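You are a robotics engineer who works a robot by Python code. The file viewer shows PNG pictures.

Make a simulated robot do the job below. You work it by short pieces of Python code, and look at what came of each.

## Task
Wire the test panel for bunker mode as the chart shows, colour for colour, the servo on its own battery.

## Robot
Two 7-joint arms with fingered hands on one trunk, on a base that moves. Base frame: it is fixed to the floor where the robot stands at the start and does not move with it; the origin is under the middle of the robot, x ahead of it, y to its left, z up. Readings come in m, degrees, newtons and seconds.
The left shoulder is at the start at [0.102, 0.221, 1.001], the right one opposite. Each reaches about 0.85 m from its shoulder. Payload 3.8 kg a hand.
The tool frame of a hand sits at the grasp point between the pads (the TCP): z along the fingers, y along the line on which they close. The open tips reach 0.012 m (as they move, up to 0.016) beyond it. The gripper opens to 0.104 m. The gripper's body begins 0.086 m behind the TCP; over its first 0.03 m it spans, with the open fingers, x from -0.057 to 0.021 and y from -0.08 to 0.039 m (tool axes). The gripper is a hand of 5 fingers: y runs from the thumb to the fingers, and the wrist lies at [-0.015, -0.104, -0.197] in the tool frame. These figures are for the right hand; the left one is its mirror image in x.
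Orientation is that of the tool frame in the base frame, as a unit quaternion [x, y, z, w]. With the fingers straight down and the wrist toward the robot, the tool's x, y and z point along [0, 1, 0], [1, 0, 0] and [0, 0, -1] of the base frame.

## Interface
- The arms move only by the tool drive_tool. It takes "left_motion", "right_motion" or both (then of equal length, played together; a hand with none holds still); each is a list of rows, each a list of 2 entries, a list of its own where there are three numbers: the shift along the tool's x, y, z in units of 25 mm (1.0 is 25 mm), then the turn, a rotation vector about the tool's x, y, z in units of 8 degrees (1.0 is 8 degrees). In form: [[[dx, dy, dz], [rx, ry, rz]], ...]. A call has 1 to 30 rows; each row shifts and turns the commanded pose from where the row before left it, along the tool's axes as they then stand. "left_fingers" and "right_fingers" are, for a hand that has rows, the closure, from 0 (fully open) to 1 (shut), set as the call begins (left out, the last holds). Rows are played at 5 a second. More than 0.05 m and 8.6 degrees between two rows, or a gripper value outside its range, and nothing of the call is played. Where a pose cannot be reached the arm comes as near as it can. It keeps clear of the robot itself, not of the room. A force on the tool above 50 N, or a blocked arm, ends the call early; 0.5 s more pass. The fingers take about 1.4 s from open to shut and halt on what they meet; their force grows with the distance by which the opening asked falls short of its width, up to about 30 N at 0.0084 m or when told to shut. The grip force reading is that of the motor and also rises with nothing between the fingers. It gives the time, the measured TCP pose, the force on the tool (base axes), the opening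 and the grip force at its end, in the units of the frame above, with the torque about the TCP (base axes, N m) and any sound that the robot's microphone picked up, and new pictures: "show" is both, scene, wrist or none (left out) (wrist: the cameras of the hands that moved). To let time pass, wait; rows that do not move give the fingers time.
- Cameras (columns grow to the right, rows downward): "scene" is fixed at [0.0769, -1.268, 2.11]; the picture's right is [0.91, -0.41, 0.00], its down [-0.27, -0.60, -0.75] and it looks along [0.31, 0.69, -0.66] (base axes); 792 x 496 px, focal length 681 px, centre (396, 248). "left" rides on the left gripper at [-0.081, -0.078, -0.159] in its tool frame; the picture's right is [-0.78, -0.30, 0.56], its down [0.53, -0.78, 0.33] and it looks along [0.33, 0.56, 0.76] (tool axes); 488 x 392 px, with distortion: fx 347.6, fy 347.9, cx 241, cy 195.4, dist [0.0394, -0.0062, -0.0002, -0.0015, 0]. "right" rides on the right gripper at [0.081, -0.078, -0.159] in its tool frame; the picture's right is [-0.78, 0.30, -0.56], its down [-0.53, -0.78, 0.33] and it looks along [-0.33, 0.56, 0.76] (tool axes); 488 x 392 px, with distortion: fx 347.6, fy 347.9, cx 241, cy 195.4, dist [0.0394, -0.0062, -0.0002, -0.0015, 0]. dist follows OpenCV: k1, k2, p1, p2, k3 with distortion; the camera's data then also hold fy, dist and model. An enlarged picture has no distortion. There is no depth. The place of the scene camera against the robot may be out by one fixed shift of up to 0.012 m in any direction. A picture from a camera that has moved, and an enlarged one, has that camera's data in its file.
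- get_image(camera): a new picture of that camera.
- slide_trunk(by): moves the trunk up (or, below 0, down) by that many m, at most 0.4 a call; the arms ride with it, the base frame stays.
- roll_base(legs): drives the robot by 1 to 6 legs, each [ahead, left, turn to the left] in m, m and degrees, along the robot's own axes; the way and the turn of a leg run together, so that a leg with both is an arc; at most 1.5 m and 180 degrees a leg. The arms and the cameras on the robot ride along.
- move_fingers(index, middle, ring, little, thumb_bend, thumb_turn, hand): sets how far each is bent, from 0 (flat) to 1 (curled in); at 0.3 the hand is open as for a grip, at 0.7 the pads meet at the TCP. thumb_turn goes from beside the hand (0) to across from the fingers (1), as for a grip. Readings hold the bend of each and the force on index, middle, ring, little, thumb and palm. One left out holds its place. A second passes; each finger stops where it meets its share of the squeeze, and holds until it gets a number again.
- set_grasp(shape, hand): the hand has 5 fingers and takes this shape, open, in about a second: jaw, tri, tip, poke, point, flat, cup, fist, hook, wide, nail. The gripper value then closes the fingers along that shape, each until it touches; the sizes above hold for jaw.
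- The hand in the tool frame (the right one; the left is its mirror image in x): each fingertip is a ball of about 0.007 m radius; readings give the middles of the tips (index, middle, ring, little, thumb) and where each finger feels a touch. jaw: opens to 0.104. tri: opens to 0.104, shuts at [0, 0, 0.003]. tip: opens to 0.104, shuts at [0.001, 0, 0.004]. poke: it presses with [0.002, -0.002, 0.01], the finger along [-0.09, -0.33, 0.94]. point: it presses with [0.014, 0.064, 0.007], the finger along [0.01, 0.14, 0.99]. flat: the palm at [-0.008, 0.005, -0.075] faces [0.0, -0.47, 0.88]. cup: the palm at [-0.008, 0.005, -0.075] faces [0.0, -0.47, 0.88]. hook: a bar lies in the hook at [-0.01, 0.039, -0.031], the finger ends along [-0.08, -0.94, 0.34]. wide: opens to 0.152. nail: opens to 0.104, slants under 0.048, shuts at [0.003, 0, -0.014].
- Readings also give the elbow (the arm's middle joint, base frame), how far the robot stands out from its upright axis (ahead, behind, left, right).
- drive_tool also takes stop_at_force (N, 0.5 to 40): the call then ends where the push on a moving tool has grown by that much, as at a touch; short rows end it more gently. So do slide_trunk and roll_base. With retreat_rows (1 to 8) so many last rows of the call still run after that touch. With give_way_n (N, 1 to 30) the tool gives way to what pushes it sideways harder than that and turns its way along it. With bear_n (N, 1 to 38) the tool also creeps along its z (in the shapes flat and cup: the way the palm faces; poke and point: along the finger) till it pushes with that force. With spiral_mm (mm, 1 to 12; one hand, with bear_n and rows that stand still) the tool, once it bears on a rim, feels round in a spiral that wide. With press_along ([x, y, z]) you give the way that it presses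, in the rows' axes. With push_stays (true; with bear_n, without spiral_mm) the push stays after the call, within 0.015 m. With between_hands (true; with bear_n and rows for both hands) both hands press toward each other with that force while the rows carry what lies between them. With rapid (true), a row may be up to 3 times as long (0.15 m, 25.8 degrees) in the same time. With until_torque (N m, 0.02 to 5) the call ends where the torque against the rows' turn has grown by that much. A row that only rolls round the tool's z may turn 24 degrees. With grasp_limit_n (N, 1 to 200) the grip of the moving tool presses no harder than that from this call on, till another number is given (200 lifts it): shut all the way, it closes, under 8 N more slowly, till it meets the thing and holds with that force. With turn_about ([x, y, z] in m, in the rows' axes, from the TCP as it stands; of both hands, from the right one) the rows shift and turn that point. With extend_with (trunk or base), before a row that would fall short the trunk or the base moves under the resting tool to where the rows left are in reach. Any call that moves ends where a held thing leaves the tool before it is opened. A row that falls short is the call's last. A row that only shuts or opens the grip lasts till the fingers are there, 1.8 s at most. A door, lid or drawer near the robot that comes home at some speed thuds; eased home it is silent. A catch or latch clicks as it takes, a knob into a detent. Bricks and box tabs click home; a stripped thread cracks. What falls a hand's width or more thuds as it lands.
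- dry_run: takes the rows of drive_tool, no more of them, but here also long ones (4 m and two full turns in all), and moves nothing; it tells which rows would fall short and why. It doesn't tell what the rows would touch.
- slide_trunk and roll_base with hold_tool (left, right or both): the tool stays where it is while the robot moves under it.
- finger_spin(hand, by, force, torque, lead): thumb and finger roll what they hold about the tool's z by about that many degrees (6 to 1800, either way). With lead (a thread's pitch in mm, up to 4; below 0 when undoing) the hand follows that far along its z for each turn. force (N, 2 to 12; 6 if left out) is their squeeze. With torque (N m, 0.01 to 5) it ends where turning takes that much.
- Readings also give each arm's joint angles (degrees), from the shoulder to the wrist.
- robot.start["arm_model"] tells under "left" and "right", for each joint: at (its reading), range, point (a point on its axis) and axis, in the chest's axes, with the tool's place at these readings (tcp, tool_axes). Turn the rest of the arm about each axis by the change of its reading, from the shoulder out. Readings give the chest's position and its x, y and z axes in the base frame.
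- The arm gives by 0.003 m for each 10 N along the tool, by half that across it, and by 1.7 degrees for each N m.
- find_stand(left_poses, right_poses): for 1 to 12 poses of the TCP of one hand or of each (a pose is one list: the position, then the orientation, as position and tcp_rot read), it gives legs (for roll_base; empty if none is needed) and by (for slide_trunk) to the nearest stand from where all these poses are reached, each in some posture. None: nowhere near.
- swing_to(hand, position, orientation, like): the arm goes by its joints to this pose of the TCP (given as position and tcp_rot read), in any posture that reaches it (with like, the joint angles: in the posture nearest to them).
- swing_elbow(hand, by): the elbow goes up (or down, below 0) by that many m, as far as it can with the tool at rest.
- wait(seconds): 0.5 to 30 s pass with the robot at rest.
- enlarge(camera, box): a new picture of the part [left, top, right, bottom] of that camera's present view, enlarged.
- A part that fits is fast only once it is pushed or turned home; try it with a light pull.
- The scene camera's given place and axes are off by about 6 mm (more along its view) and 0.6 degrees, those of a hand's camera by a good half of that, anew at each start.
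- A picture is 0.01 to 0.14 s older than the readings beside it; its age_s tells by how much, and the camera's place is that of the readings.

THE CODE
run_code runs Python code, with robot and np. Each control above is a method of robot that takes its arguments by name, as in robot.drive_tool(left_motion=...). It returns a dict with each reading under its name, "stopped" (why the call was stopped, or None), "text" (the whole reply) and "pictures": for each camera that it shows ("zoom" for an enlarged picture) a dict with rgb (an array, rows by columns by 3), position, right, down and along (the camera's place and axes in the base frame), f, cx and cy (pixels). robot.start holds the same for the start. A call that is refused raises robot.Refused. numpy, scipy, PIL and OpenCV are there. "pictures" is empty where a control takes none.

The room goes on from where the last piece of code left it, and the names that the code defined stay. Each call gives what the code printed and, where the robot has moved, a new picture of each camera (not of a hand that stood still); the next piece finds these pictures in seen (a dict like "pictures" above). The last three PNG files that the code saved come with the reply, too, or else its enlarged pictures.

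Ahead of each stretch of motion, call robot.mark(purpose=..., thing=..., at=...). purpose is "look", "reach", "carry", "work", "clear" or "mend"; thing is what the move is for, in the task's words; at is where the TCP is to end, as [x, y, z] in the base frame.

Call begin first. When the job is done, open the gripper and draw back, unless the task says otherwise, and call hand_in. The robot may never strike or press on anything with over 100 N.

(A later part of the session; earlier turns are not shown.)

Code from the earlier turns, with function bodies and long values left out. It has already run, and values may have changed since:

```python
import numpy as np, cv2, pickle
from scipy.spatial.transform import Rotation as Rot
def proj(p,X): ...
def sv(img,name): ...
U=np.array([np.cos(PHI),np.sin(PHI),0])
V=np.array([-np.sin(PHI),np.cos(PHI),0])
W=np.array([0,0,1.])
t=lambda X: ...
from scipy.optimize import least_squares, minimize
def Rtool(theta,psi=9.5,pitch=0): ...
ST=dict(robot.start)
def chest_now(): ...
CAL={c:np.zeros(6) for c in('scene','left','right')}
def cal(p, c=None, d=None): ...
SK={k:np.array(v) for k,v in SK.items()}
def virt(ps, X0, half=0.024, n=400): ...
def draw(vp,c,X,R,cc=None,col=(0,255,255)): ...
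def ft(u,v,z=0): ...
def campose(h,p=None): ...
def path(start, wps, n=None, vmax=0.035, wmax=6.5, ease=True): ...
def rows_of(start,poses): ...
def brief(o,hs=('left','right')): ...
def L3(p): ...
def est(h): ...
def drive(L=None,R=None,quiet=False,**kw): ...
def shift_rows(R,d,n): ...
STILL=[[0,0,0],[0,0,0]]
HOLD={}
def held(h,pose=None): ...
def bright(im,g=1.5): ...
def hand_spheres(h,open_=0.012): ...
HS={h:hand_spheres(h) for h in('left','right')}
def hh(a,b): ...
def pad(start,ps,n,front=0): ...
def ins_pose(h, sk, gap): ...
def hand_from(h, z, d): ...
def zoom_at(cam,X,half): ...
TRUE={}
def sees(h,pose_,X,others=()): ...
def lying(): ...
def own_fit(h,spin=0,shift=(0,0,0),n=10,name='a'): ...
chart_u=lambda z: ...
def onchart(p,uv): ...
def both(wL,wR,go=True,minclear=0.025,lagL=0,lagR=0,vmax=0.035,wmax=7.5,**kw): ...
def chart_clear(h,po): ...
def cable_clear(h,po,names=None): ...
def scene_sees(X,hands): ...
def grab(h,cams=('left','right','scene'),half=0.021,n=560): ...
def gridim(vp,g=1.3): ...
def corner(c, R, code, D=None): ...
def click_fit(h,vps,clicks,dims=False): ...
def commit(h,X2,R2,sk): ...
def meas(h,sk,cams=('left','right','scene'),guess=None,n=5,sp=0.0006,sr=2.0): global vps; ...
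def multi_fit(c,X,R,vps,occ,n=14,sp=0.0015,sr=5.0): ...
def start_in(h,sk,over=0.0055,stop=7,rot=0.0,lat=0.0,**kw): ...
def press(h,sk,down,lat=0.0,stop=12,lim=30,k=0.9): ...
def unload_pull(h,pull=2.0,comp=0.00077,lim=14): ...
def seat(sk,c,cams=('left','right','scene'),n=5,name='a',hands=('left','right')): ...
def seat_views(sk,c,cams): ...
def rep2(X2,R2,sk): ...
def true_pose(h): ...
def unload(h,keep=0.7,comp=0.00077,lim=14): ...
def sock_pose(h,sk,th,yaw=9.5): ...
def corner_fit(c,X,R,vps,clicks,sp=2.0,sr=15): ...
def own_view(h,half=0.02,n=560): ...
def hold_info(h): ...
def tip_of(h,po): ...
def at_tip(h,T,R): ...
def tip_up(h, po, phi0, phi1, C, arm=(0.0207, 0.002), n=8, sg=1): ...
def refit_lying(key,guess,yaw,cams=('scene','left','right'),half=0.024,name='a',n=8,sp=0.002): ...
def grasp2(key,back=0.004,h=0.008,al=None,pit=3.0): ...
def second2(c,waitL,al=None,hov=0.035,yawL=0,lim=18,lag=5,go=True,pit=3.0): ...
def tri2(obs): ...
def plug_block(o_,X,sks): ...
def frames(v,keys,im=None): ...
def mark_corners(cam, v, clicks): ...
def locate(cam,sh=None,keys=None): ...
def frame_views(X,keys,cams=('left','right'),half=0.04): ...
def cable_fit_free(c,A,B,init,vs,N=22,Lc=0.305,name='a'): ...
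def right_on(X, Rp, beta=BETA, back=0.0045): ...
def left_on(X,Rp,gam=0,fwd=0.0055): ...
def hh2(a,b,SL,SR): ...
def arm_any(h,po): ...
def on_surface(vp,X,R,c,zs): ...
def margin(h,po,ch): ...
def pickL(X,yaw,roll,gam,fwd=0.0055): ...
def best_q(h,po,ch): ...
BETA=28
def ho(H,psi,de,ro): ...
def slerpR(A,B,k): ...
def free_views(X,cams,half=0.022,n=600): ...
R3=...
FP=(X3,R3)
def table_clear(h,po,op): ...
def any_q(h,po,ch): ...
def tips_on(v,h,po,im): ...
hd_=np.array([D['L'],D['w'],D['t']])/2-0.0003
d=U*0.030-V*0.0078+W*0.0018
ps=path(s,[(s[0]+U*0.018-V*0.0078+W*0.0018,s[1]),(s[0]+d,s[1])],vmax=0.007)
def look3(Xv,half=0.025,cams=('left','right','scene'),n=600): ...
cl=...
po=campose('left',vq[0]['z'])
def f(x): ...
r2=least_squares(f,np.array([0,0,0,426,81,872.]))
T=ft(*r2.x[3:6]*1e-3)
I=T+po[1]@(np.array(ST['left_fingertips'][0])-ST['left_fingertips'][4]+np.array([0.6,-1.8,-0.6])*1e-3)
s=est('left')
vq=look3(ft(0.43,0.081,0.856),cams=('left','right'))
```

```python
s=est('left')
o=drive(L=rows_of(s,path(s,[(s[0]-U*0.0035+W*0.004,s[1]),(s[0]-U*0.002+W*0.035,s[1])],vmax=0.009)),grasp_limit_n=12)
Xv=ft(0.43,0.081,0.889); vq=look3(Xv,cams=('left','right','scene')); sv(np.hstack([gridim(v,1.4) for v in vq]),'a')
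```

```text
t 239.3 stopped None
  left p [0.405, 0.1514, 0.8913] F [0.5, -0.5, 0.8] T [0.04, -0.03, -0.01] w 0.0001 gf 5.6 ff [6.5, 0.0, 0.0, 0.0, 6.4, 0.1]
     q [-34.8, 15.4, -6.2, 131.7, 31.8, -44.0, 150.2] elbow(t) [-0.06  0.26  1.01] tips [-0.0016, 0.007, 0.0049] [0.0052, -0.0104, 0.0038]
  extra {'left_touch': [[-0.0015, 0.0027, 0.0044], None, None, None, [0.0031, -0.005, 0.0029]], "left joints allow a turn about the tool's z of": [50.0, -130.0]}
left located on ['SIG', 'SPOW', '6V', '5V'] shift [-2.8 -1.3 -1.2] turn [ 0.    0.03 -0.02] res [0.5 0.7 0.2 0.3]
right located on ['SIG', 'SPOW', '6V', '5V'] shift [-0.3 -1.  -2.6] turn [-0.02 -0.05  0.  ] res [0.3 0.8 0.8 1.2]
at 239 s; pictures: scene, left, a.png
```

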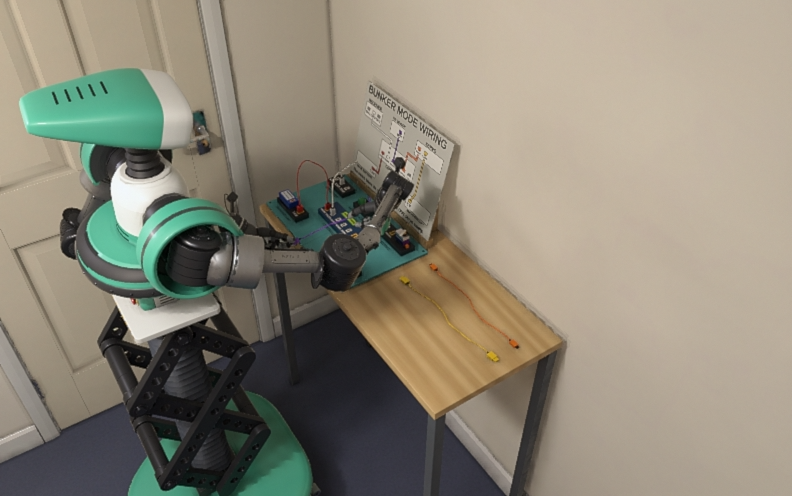

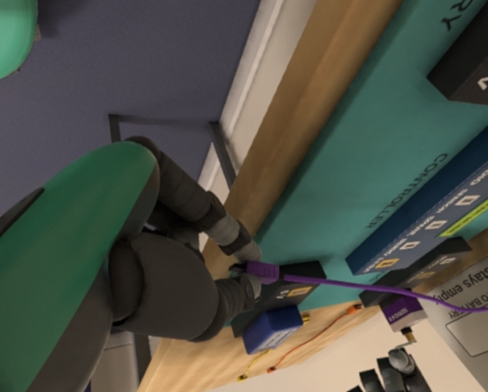

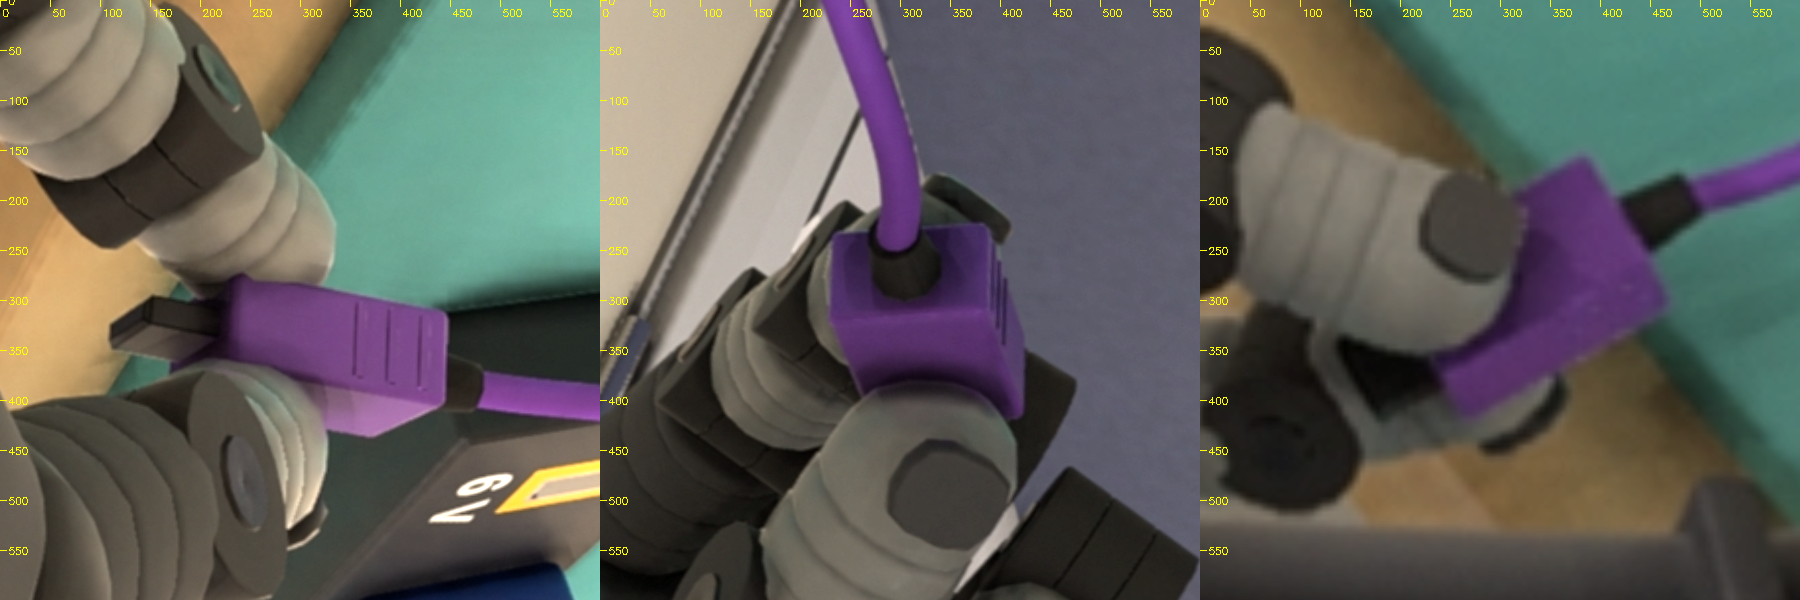

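```python
Xh,Rh=corner_fit('purple',ft(0.432,0.081,0.889),R3,vq,[{(1,-1,-1):(240,273),(-1,-1,-1):(447,313),(-1,-1,1):(445,403),(-1,1,1):(372,437)},{(-1,-1,-1):(232,235),(-1,1,-1):(387,223),(-1,-1,1):(231,318),(-1,1,1):(390,312),(1,1,1):(421,418)},{(-1,-1,1):(386,155),(-1,1,-1):(469,303),(1,1,-1):(266,418),(1,1,1):(240,380)}],sp=8,sr=30)
print(t(Xh),[t(Rh[:,i]).round(2) for i in range(3)])
TRUE['left']=hand_from('left',vq[0]['z'],vq[0]['d']); p,R=TRUE['left']; HOLD['left']=dict(c='purple',p=R.T@(Xh-p),R=R.T@Rh); print(HOLD['left'])
for i in (0,4): print('tip in plug',(Rh.T@(p+R@(np.array(ST['left_fingertips'][i])+[0,-0.0014,0.0012])-Xh)*1e3).round(1))
sv(np.hstack([bright(draw(v,'purple',Xh,Rh),1.4) for v in vq]),'a')
def left_for(X,Rp): R=Rp@HOLD['left']['R'].T; return X-R@HOLD['left']['p'],R
sL=est('left'); sR=est('right')
for args in [((0.55,0.03,0.95),-30,70,10),((0.54,0.04,0.95),-20,70,10),((0.55,0.03,0.95),-35,65,10),((0.54,0.04,0.95),-30,60,10)]:
    X,Rp=ho(*args); Lh=left_for(X,Rp); Rr=right_on(X,Rp,BETA,0.005); wR_=(Rr[0]-Rr[1][:,2]*0.035,Rr[1])
    A=path(sL,[Lh],wmax=7.5); B=pad(sR,path(sR,[wR_],n=8),len(A),len(A)-8); S=HS['left']
    print(args,len(A),'low %.3f'%min(((a[0]+S[0]@a[1].T)[:,2]-S[1])[((a[0]+S[0]@a[1].T)@U)>0.43-S[1]].min() for a in A[2:]),'hh',round(min(hh(a,b) for a,b in zip(A,B)),3),np.round(hh2(Lh,Rr,hand_spheres('left',0.006),hand_spheres('right',0.024)),3),best_q('left',Lh,chest_now()),best_q('right',Rr,chest_now())[0],robot.dry_run(left_motion=rows_of(sL,A+[Lh]*2),right_motion=rows_of(sR,B+path(wR_,[Rr],n=2,ease=False)))['text'].split('\n')[0][:230])
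```

```text
click rms mm 0.23
[0.4309 0.0772 0.8926] [array([-0.96,  0.13, -0.26]), array([-0.06, -0.97, -0.26]), array([-0.29, -0.23,  0.93])]
{'c': 'purple', 'p': array([-0.0003, -0.0043,  0.011 ]), 'R': array([[ 0.446 ,  0.8214,  0.3556],
       [ 0.2703,  0.2552, -0.9283],
       [-0.8533,  0.5101, -0.1082]])}
tip in plug [ 6.3 -1.1 -9.1]
tip in plug [ 5.6 -0.5  9.6]
((0.55, 0.03, 0.95), -30, 70, 10) 14 low 0.858 hh 0.024 [-0.001  0.035] (27, [-13, 4, -26, 117, -49, -42, 144]) 51 every row is in reach
((0.54, 0.04, 0.95), -20, 70, 10) 14 low 0.864 hh 0.024 [-0.001  0.035] (20, [-15, -3, -28, 116, -64, -48, 152]) 45 every row is in reach
((0.55, 0.03, 0.95), -35, 65, 10) 14 low 0.857 hh 0.024 [-0.001  0.035] (28, [71, 40, -119, 116, -25, -83, -144]) 54 every row is in reach
((0.54, 0.04, 0.95), -30, 60, 10) 14 low 0.857 hh 0.024 [-0.001  0.035] (28, [60, 41, -110, 114, -34, -87, -144]) 53 every row is in reach
at 239 s; pictures: scene, a.png
```

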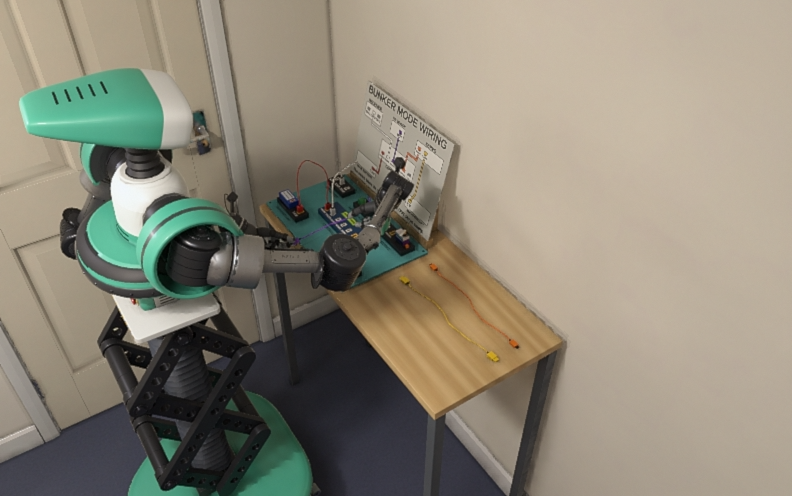

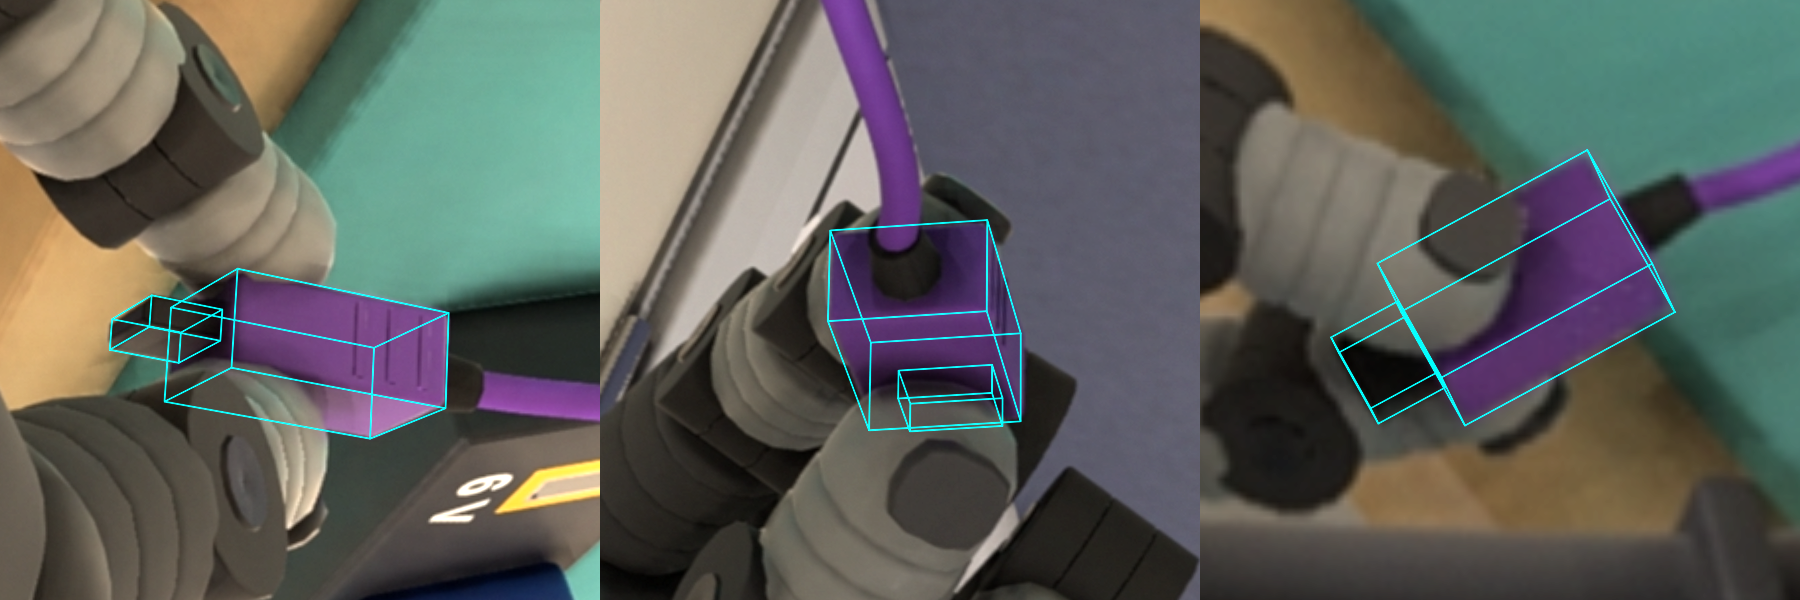

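```python
X,Rp=ho((0.55,0.03,0.95),-30,68,10); Lh=left_for(X,Rp); Rr=right_on(X,Rp,BETA,0.005); wR_=(Rr[0]-Rr[1][:,2]*0.035,Rr[1])
robot.mark(purpose='mend',thing='purple plug, from the left hand to the right',at=L3(Lh[0]))
mid=(sL[0]+W*0.04+U*0.025-V*0.012,slerpR(sL[1],Lh[1],0.3))
o=both([mid,Lh],[wR_],minclear=0.015,wmax=7)
Xv=held('left')[1]; vq=look3(Xv,half=0.035,cams=('left','right','scene'))
TRUE['left']=hand_from('left',vq[0]['z'],vq[0]['d']); hp=held('left',TRUE['left'])
sv(np.vstack([np.hstack([gridim(v,1.4) for v in vq]),np.hstack([bright(draw(v,*hp),1.4) for v in vq])]),'a')
```

```text
15 rows; hands clear 0.024; apart 0.054..0.190; chart 0.200 0.095; every row is in reach
t 243.4 stopped None
  left p [0.529, 0.1281, 0.9525] F [-0.1, 0.9, 0.2] T [-0.02, 0.03, -0.02] w 0.0001 gf 5.7 ff [6.1, 0.0, 0.0, 0.0, 6.2, 0.0]
     q [-13.1, 4.4, -26.5, 116.5, -52.4, -40.9, 148.5] elbow(t) [0.03 0.2  0.97] tips [-0.0016, 0.007, 0.0049] [0.006, -0.0089, 0.0025]
  right p [0.5608, 0.0873, 0.9602] F [0.0, 0.4, 0.2] T [-0.01, 0.0, 0.0] w 0.0243 gf 0.1 ff [0.1, 0.0, 0.1, 0.1, 0.0, 0.1]
     q [63.7, 29.9, -70.0, 76.5, 97.0, -67.2, 97.3] elbow(t) [ 0.32 -0.37  1.13] tips [-0.0003, 0.0191, 0.004] [-0.0003, -0.0194, 0.0036]
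  extra {'left_touch': [[-0.0001, 0.0033, 0.0038], None, None, None, [0.0039, -0.0031, 0.0027]], "left joints allow a turn about the tool's z of": [300.0, -40.0], "right joints allow a turn about the tool's z of": [50.0, -140.0]}
left located on ['SIG'] shift [-1.2  0.8 -1.9] turn [ 0.01  0.09 -0.02] res [0.1]
right located on ['SIG', '5V'] shift [-1.4 -1.  -3.1] turn [-0.02 -0.07 -0.  ] res [0.4 0.4]
at 243 s; pictures: scene, right, left, a.png
```

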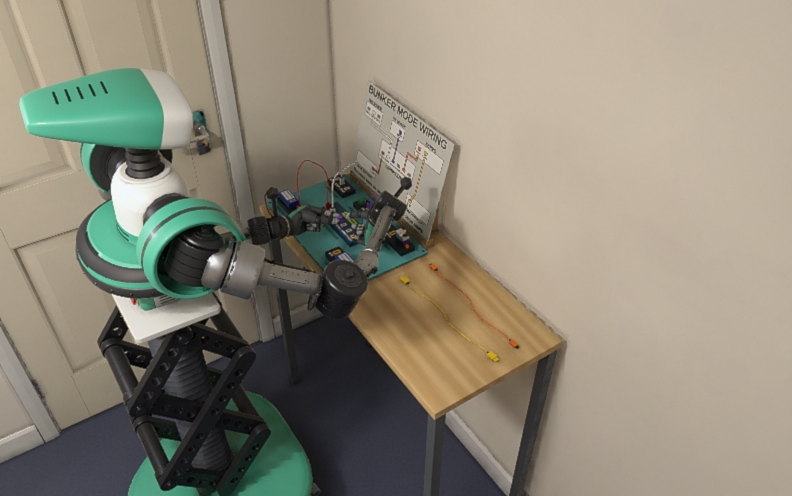

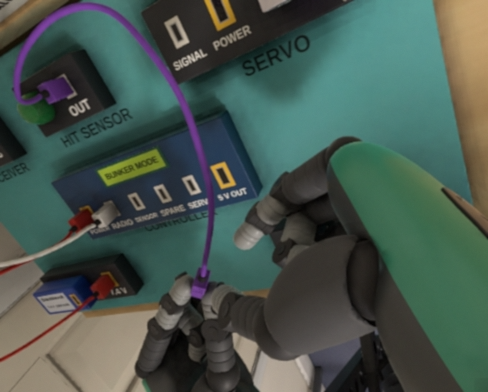

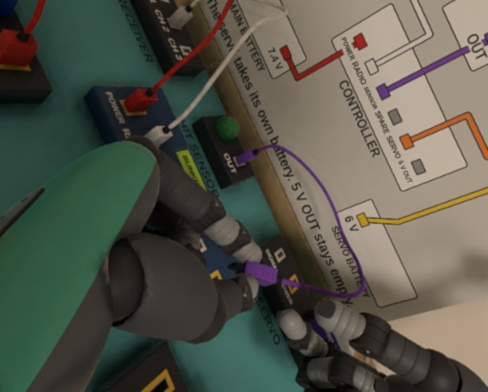

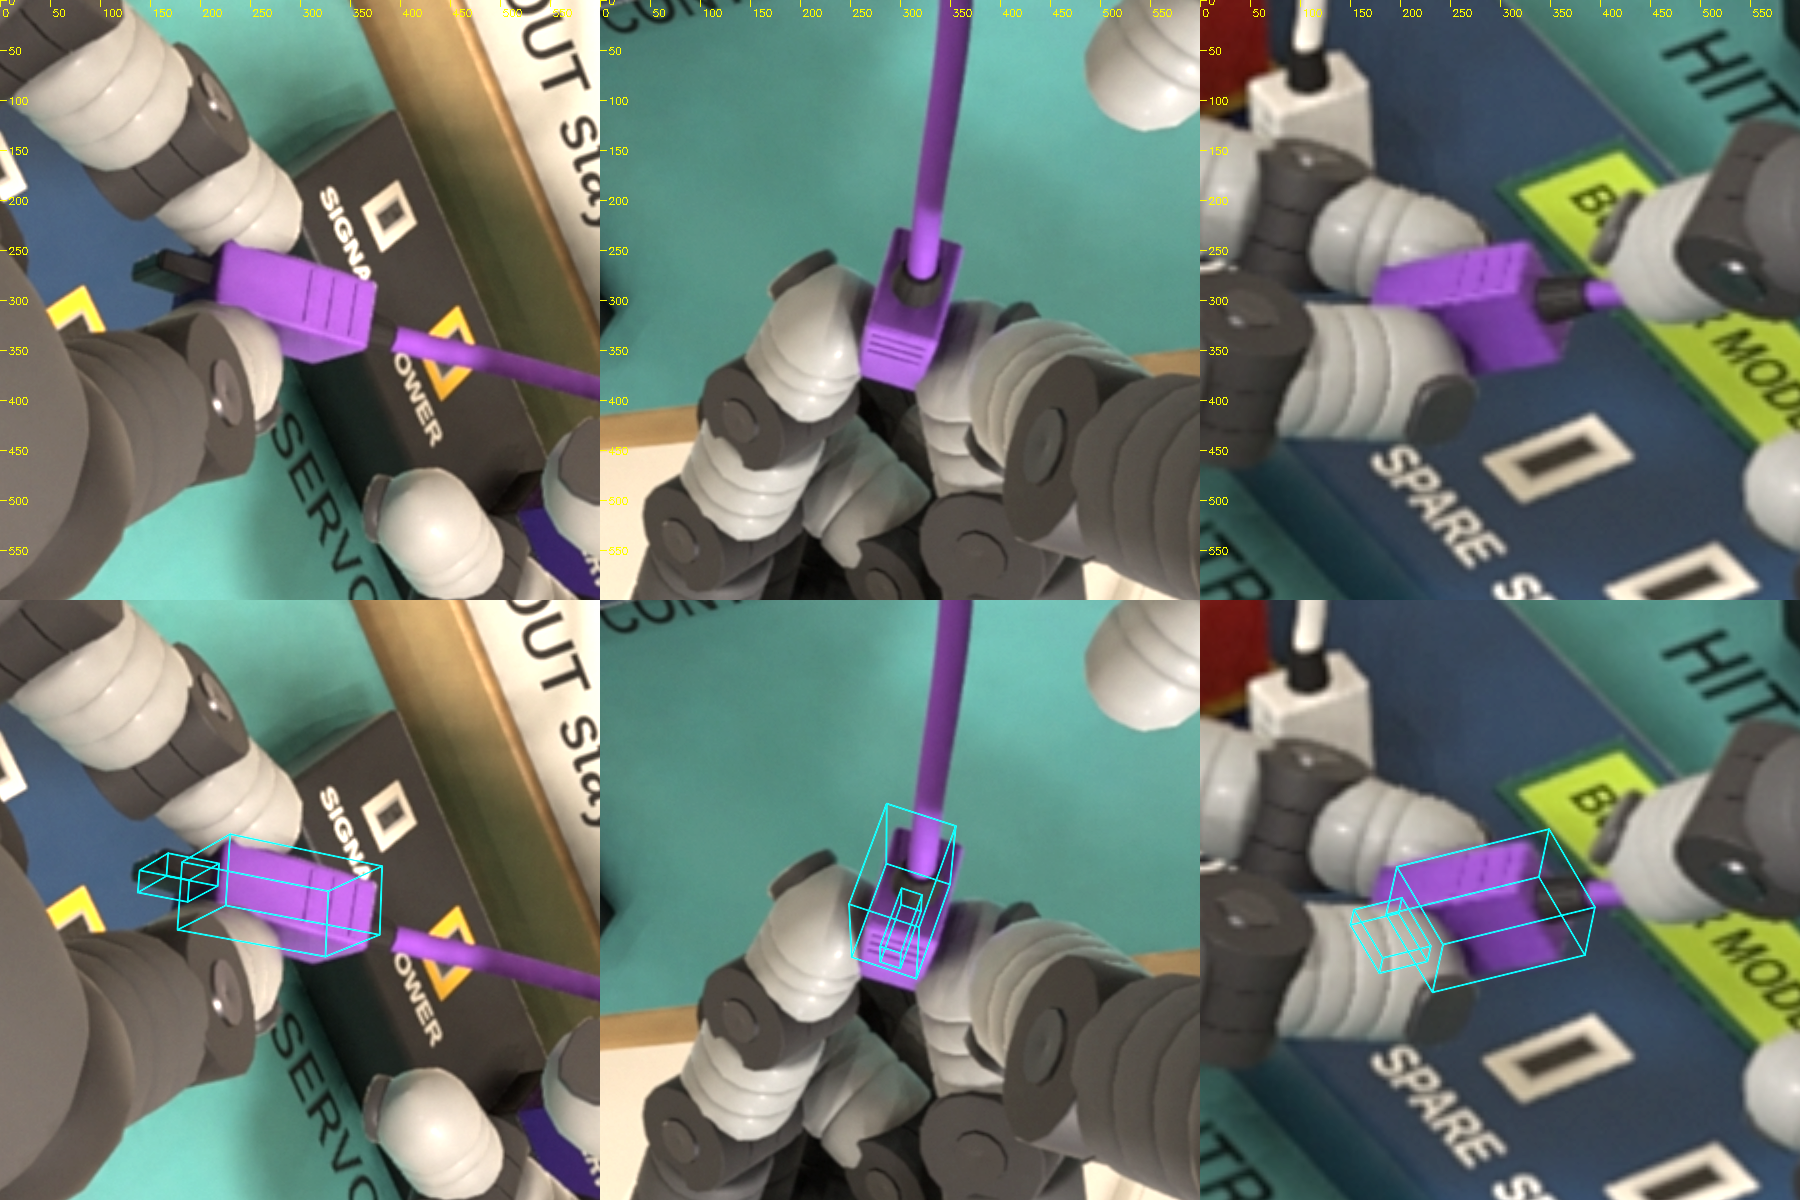

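```python
Xh,Rh=corner_fit('purple',hp[1],hp[2],vq,[{(1,-1,-1):(230,240),(-1,-1,-1):(376,283),(-1,-1,1):(368,347),(-1,1,1):(313,362),(1,-1,1):(213,298)},{(-1,1,-1):(296,229),(-1,1,1):(361,245),(-1,-1,-1):(265,321),(-1,-1,1):(335,340),(1,-1,-1):(260,375),(1,-1,1):(320,390)},{(-1,-1,-1):(330,241),(-1,-1,1):(320,282),(1,-1,-1):(182,266),(1,-1,1):(170,303),(-1,1,1):(362,362)}],sp=5,sr=20)
print(t(Xh),[t(Rh[:,i]).round(2) for i in range(3)])
TRUE['right']=hand_from('right',vq[1]['z'],vq[1]['d'])
def vis_tips(h,po): return [po[0]+po[1]@(np.array(ST[h+'_fingertips'][i])+[0,-0.0014,0.0012]) for i in (0,4)]
ims=[]
for v in vq:
    im=bright(draw(v,'purple',Xh,Rh),1.4)
    for T in vis_tips('right',TRUE['right']): cv2.circle(im,tuple(int(a) for a in proj(v,T)[0]),int(0.007*v['f']/np.linalg.norm(T-v['position'])),(255,255,0),1)
    ims.append(im)
sv(np.hstack(ims),'a')
Rr=right_on(Xh,Rh,BETA,0.0045); print('shift',t(Rr[0]-TRUE['right'][0]),'turn',np.degrees(Rot.from_matrix(Rr[1]@TRUE['right'][1].T).as_rotvec()))
```

```text
click rms mm 0.41
[0.5486 0.0315 0.9511] [array([-0.68,  0.65, -0.34]), array([ 0.35, -0.12, -0.93]), array([-0.65, -0.75, -0.15])]
shift [-0.0133  0.0337 -0.0072] turn [ 4.7478 -0.9741 -1.4107]
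at 243 s; pictures: a.png
```

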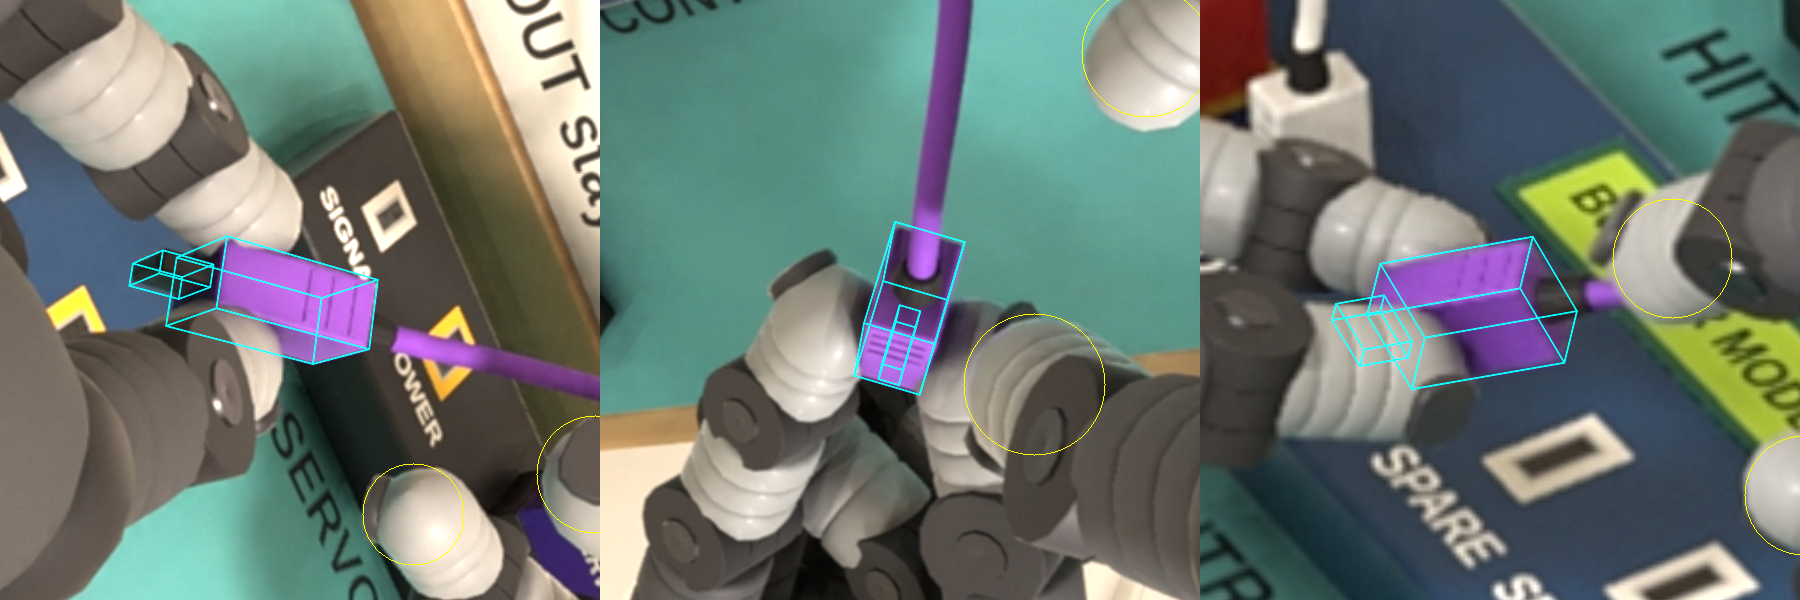

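```python
s=TRUE['right']; g=(Rr[0]-Rr[1][:,2]*0.0008,Rr[1])
o=drive(R=rows_of(s,path(s,[(g[0]-g[1][:,2]*0.012,g[1]),g],vmax=0.008,wmax=3)),stop_at_force=3)
vq=look3(Xh,half=0.028,cams=('left','right','scene')); TRUE['right']=hand_from('right',vq[1]['z'],vq[1]['d'])
ims=[]
for v in vq:
    im=bright(draw(v,'purple',Xh,Rh),1.4)
    for T in vis_tips('right',TRUE['right']): cv2.circle(im,tuple(int(a) for a in proj(v,T)[0]),int(0.007*v['f']/np.linalg.norm(T-v['position'])),(255,255,0),1)
    ims.append(im)
sv(np.vstack([np.hstack([gridim(v,1.3) for v in vq]),np.hstack(ims)]),'a')
print([(Rh.T@(T-Xh)*1e3).round(1) for T in vis_tips('right',TRUE['right'])])
```

```text
t 245.4 stopped None
  right p [0.5423, 0.1154, 0.9525] F [0.4, -0.5, 0.6] T [0.0, 0.0, -0.01] w 0.0243 gf 0.2 ff [0.0, 0.0, 0.0, 0.0, 0.0, 0.1]
     q [60.0, 28.9, -69.6, 79.7, 95.3, -60.7, 99.0] elbow(t) [ 0.32 -0.37  1.12] tips [-0.0003, 0.0191, 0.004] [-0.0003, -0.0194, 0.0036]
  extra {'left_touch': [[-0.0003, 0.0023, 0.0043], None, None, None, [0.0042, -0.0041, 0.0028]], "right joints allow a turn about the tool's z of": [60.0, -130.0]}
left NOT located
right located on ['CH3'] shift [ 0.4 -1.8 -2.4] turn [-0.06 -0.11 -0.06] res [0.2]
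[array([-4.3, 19.5,  1.8]), array([ -4.6, -19. ,   1.9])]
at 245 s; pictures: scene, right, a.png
```

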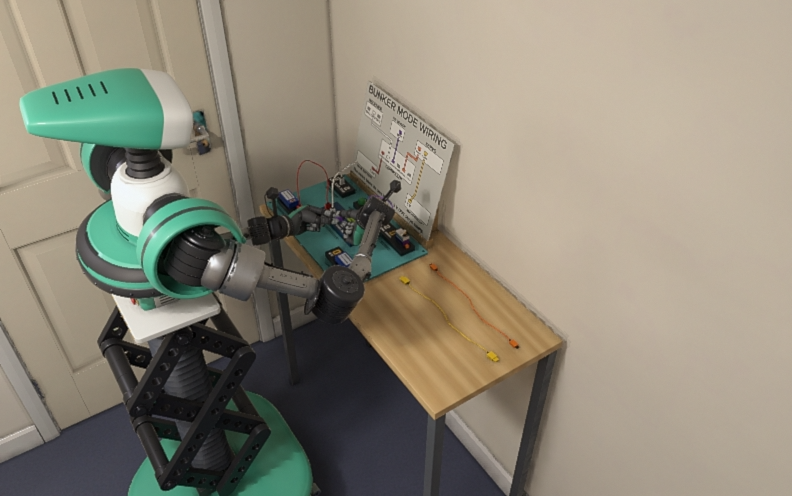

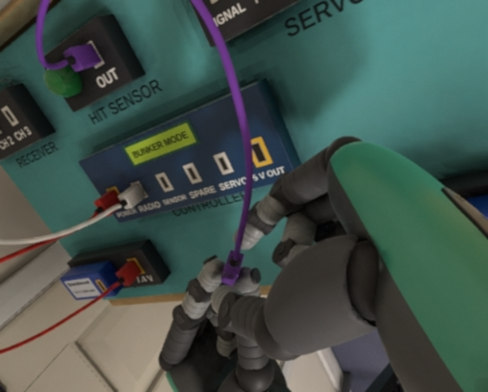

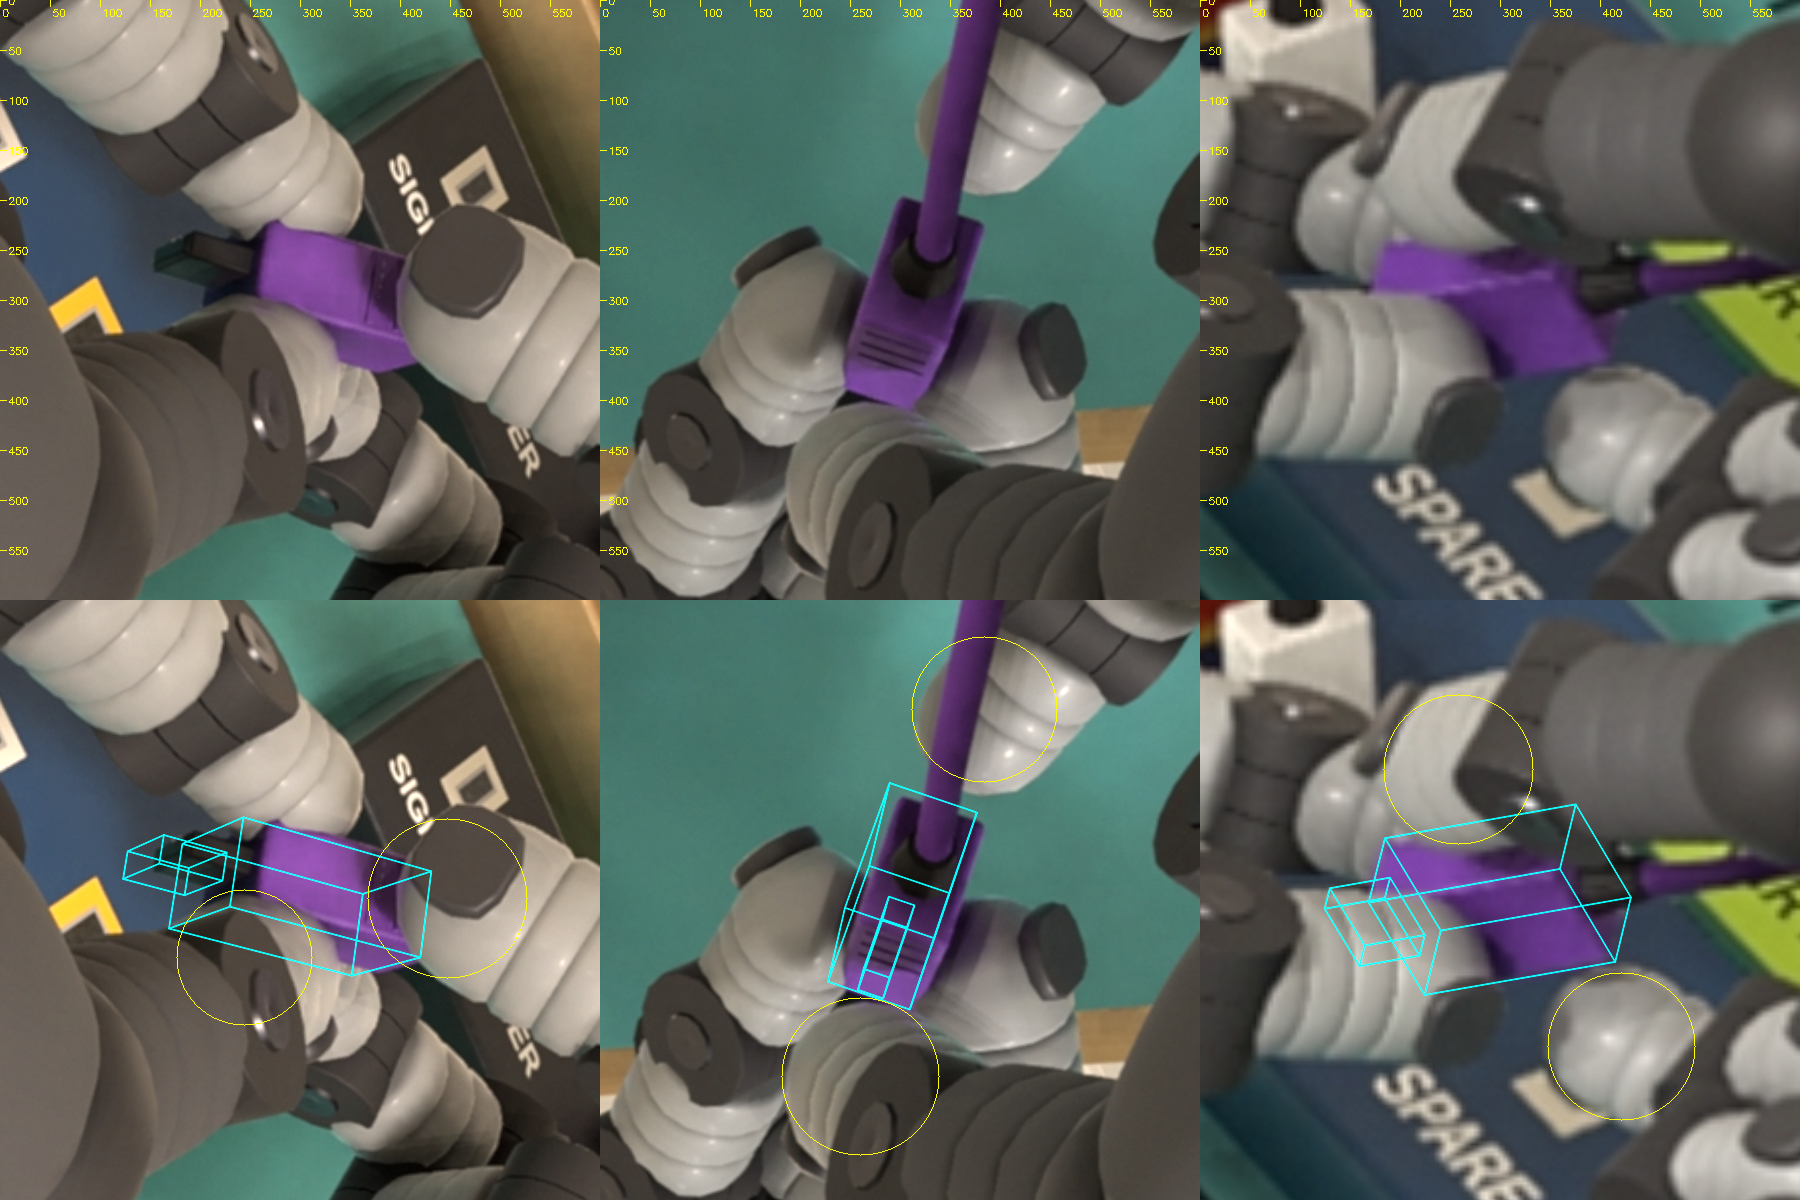

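```python
s=TRUE['right']
o=drive(R=shift_rows(s[1],-Rh[:,2]*0.0011,1)+[STILL]*5,right_fingers=1.0,grasp_limit_n=10); brief(o,['left'])
vq=look3(Xh,half=0.028,cams=('left','right','scene')); sv(np.hstack([gridim(v,1.3) for v in vq]),'a')
```

```text
t 247.1 stopped None
  right p [0.5425, 0.117, 0.9531] F [-1.0, 0.3, 0.5] T [0.0, 0.03, 0.01] w 0.01 gf 9.8 ff [9.0, 0.1, 0.0, 0.0, 8.9, 0.1]
     q [60.1, 28.6, -69.6, 79.3, 95.3, -60.8, 98.9] elbow(t) [ 0.32 -0.37  1.12] tips [0.0012, 0.0101, 0.0042] [0.0002, -0.0123, 0.0029]
  extra {'left_mean force': [0.02, -0.1, 0.18], 'left_touch': [[-0.0002, 0.0033, 0.0037], None, None, None, [0.0039, -0.0042, 0.0032]], 'right_mean force': [0.3, 0.02, -0.01], 'right_touch': [[0.0011, 0.0064, 0.0037], None, None, None, [0.0001, -0.0072, 0.0039]], "right joints allow a turn about the tool's z of": [60.0, -130.0]}
t 247.1 stopped None
  left p [0.529, 0.1282, 0.9523] F [-0.1, -0.3, -0.6] T [-0.01, -0.02, 0.01] w 0.0001 gf 5.8 ff [6.3, 0.0, 0.0, 0.0, 6.3, 0.0]
     q [-13.1, 4.4, -26.5, 116.5, -52.5, -40.9, 148.5] elbow(t) [0.03 0.2  0.97] tips [-0.0016, 0.007, 0.0049] [0.006, -0.0089, 0.0025]
  extra {'left_mean force': [0.02, -0.1, 0.18], 'left_touch': [[-0.0002, 0.0033, 0.0037], None, None, None, [0.0039, -0.0042, 0.0032]], 'right_mean force': [0.3, 0.02, -0.01], 'right_touch': [[0.0011, 0.0064, 0.0037], None, None, None, [0.0001, -0.0072, 0.0039]], "right joints allow a turn about the tool's z of": [60.0, -130.0]}
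left NOT located
right located on ['CH3'] shift [-1.  -1.3 -1.9] turn [-0.01 -0.11 -0.03] res [0.1]
at 247 s; pictures: scene, right, a.png
```

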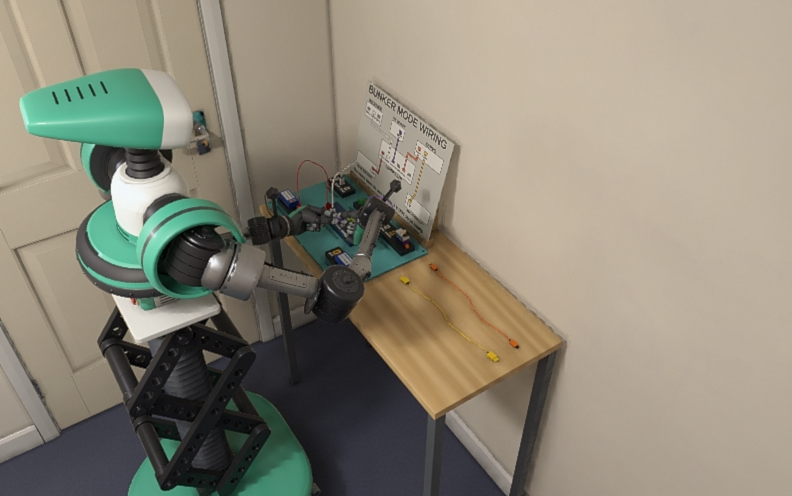

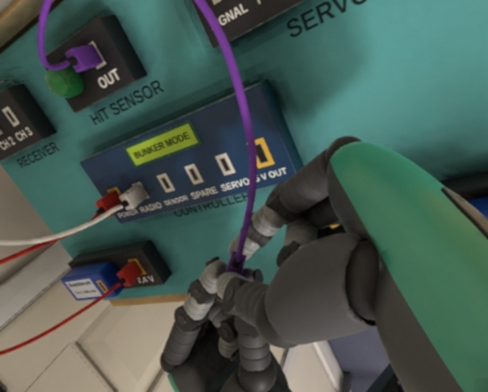

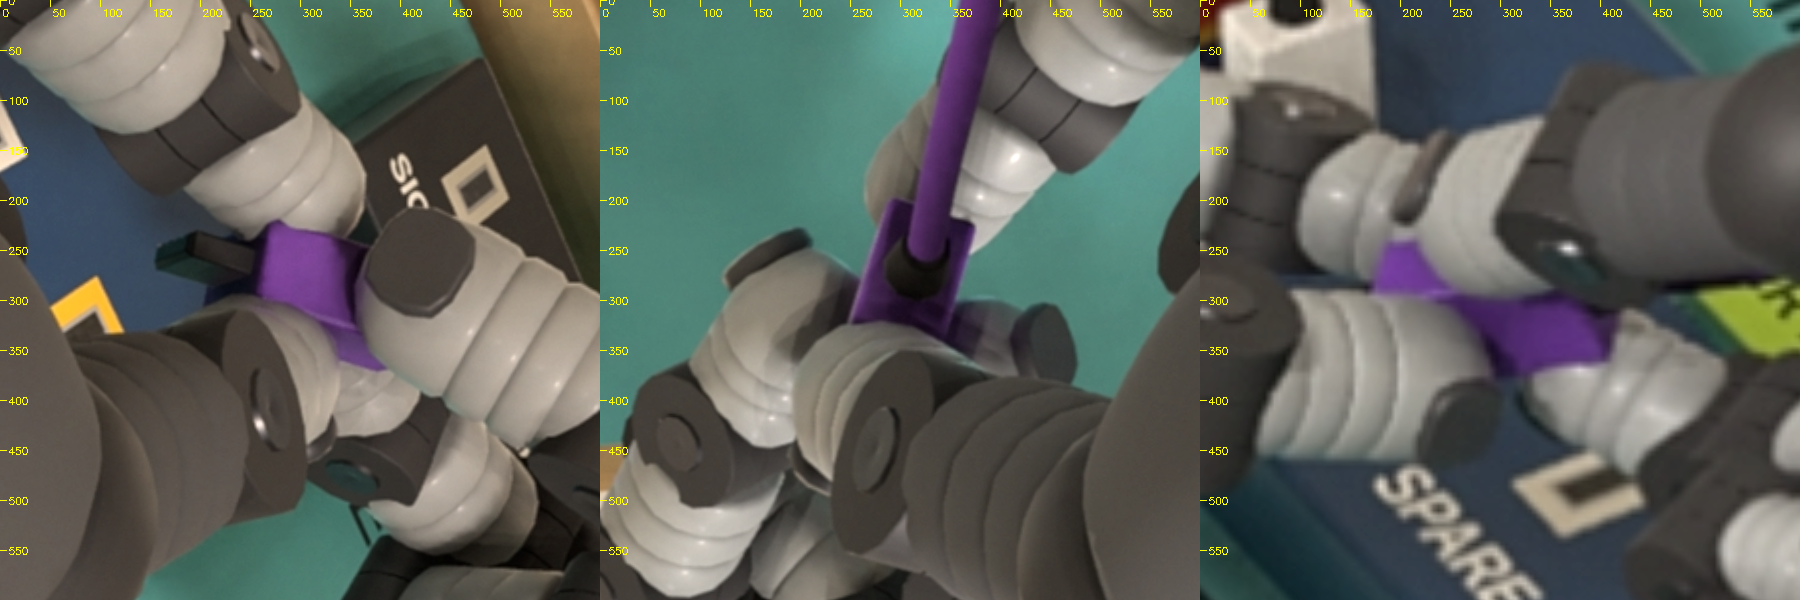

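```python
p,R=hand_from('right',vq[1]['z'],vq[1]['d']); HOLD['right']=dict(c='purple',p=np.array([0.0005,-0.0025,0.0036])+R.T@Rh[:,0]*0.0045,R=R.T@Rh); hold_info('right')
pR=ins_pose('right','SENSOR',0.002); print(t(pR[1][:,2]),cable_clear('right',pR,['red','white']))
sL=est('left'); sR=est('right'); res=[]
for u in (0.42,0.45,0.48,0.51):
  for v in (0.09,0.12,0.15,0.18):
    for z in (0.90,0.93,0.96):
      for k in (0,0.2,0.4,0.6):
        po=(ft(u,v,z),slerpR(sL[1],Rtool(42),k)); m,o_=sees('left',po,SK['SENSOR']+W*0.003,[('right',pR)])
        if m<0.008: continue
        cc=cable_clear('left',po,['red','white']); zl=((po[0]+HS['left'][0]@po[1].T)[:,2]-HS['left'][1]).min()
        if cc>0.02 and hh(po,pR)>0.035 and zl>0.88:
            mg=best_q('left',po,chest_now())[0]
            if mg>15: res.append((round(m,3),u,v,z,k,'cab %.3f hh %.3f blk %.3f'%(cc,hh(po,pR),plug_block(o_,SK['SENSOR']+W*0.002,['RADIO','CPOW'])),t(o_-SK['SENSOR']).round(2).tolist(),mg))
for r in sorted(res,key=lambda a:-a[0])[:25]: print(*r)
```

```text
right axis from tool z -27.6 deg, toward y -0.1; width skew x 0.2 z 0.2; pinch in plug (mm) [-4.3  1.5  0.4]
[ 0.0033  0.4637 -0.886 ] 0.023610852905009992
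0.018 0.48 0.18 0.93 0.2 cab 0.021 hh 0.096 blk 0.020 [-0.24, 0.11, 0.18] 17
0.016 0.48 0.15 0.93 0.2 cab 0.028 hh 0.078 blk 0.022 [-0.24, 0.08, 0.18] 16
0.016 0.48 0.15 0.93 0.4 cab 0.024 hh 0.075 blk 0.021 [-0.23, 0.09, 0.19] 17
0.015 0.45 0.09 0.93 0 cab 0.095 hh 0.074 blk 0.024 [-0.29, 0.01, 0.17] 16
0.015 0.48 0.15 0.93 0.6 cab 0.020 hh 0.073 blk 0.021 [-0.22, 0.09, 0.21] 18
0.014 0.48 0.18 0.93 0 cab 0.024 hh 0.094 blk 0.021 [-0.26, 0.1, 0.17] 17
0.013 0.48 0.12 0.93 0.4 cab 0.044 hh 0.059 blk 0.023 [-0.23, 0.06, 0.19] 16
0.012 0.48 0.09 0.93 0 cab 0.077 hh 0.054 blk 0.024 [-0.26, 0.01, 0.17] 20
0.012 0.48 0.12 0.93 0.2 cab 0.048 hh 0.061 blk 0.023 [-0.24, 0.05, 0.18] 16
0.011 0.48 0.09 0.93 0.2 cab 0.072 hh 0.052 blk 0.024 [-0.24, 0.02, 0.18] 17
0.011 0.48 0.12 0.93 0.6 cab 0.036 hh 0.057 blk 0.022 [-0.22, 0.06, 0.21] 17
0.009 0.48 0.15 0.93 0 cab 0.036 hh 0.076 blk 0.023 [-0.26, 0.07, 0.17] 17
0.008 0.48 0.12 0.93 0 cab 0.053 hh 0.063 blk 0.024 [-0.26, 0.04, 0.17] 18
at 247 s; pictures: none, as the robot has not moved
```

```python
restL=(ft(0.475,0.125,0.93),slerpR(sL[1],Rtool(42),0.2))
robot.mark(purpose='mend',thing='purple plug to controller SENSOR',at=L3(ins_pose('right','SENSOR',-0.006)[0]))
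o=drive(L=[STILL]*2,left_fingers=0.76); del HOLD['left']
hv=ins_pose('right','SENSOR',0.012)
o=both([(sL[0]-sL[1][:,2]*0.035,sL[1]),restL],[(ft(0.575,0.07,0.945),slerpR(sR[1],hv[1],0.7)),hv],lagR=3,minclear=-0.004,vmax=0.02,wmax=7,grasp_limit_n=20)
SKIP={'SENSOR'}
meas('right','SENSOR',cams=('left','right'),sp=0.001,n=8)
```

```text
t 249.1 stopped None
  left p [0.5289, 0.1282, 0.9523] F [0.5, -0.3, 0.0] T [0.02, -0.03, -0.03] w 0.0267 gf 0.1 ff [0.1, 0.0, 0.0, 0.0, 0.0, 0.0]
     q [-13.1, 4.4, -26.5, 116.5, -52.4, -40.9, 148.5] elbow(t) [0.03 0.2  0.97] tips [-0.0002, 0.0198, 0.0044] [-0.0001, -0.0197, 0.0031]
  extra {'left_mean force': [0.19, 0.11, 0.32], 'right_mean force': [0.03, -0.25, 0.11], 'right_touch': [[0.0009, 0.006, 0.0039], None, None, None, [-0.0001, -0.0077, 0.0033]], "left joints allow a turn about the tool's z of": [300.0, -40.0]}
18 rows; hands clear -0.004; apart 0.018..0.117; chart 0.201 0.121; every row is in reach
NOT MOVED
left NOT located
right located on ['SERVO', 'CH3', 'SPARE'] shift [-0.6 -1.2 -2.4] turn [ 0.   -0.12  0.08] res [0.5 0.2 0.5]
scores [88, 88, 88, 88, 88, 87, 79, 77]
change mm [-0.92 -0.61  3.47] deg [-2.1 -6.3 -2.7]
tip-socket (u,v,z) mm [-48.14 -72.28  71.2 ] axis lean (u,v) deg [-34.6  38.4] yaw -9.8 hand vs reading [-0.6 -1.6 -2.3]
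at 249 s; pictures: scene, left, a.png
```

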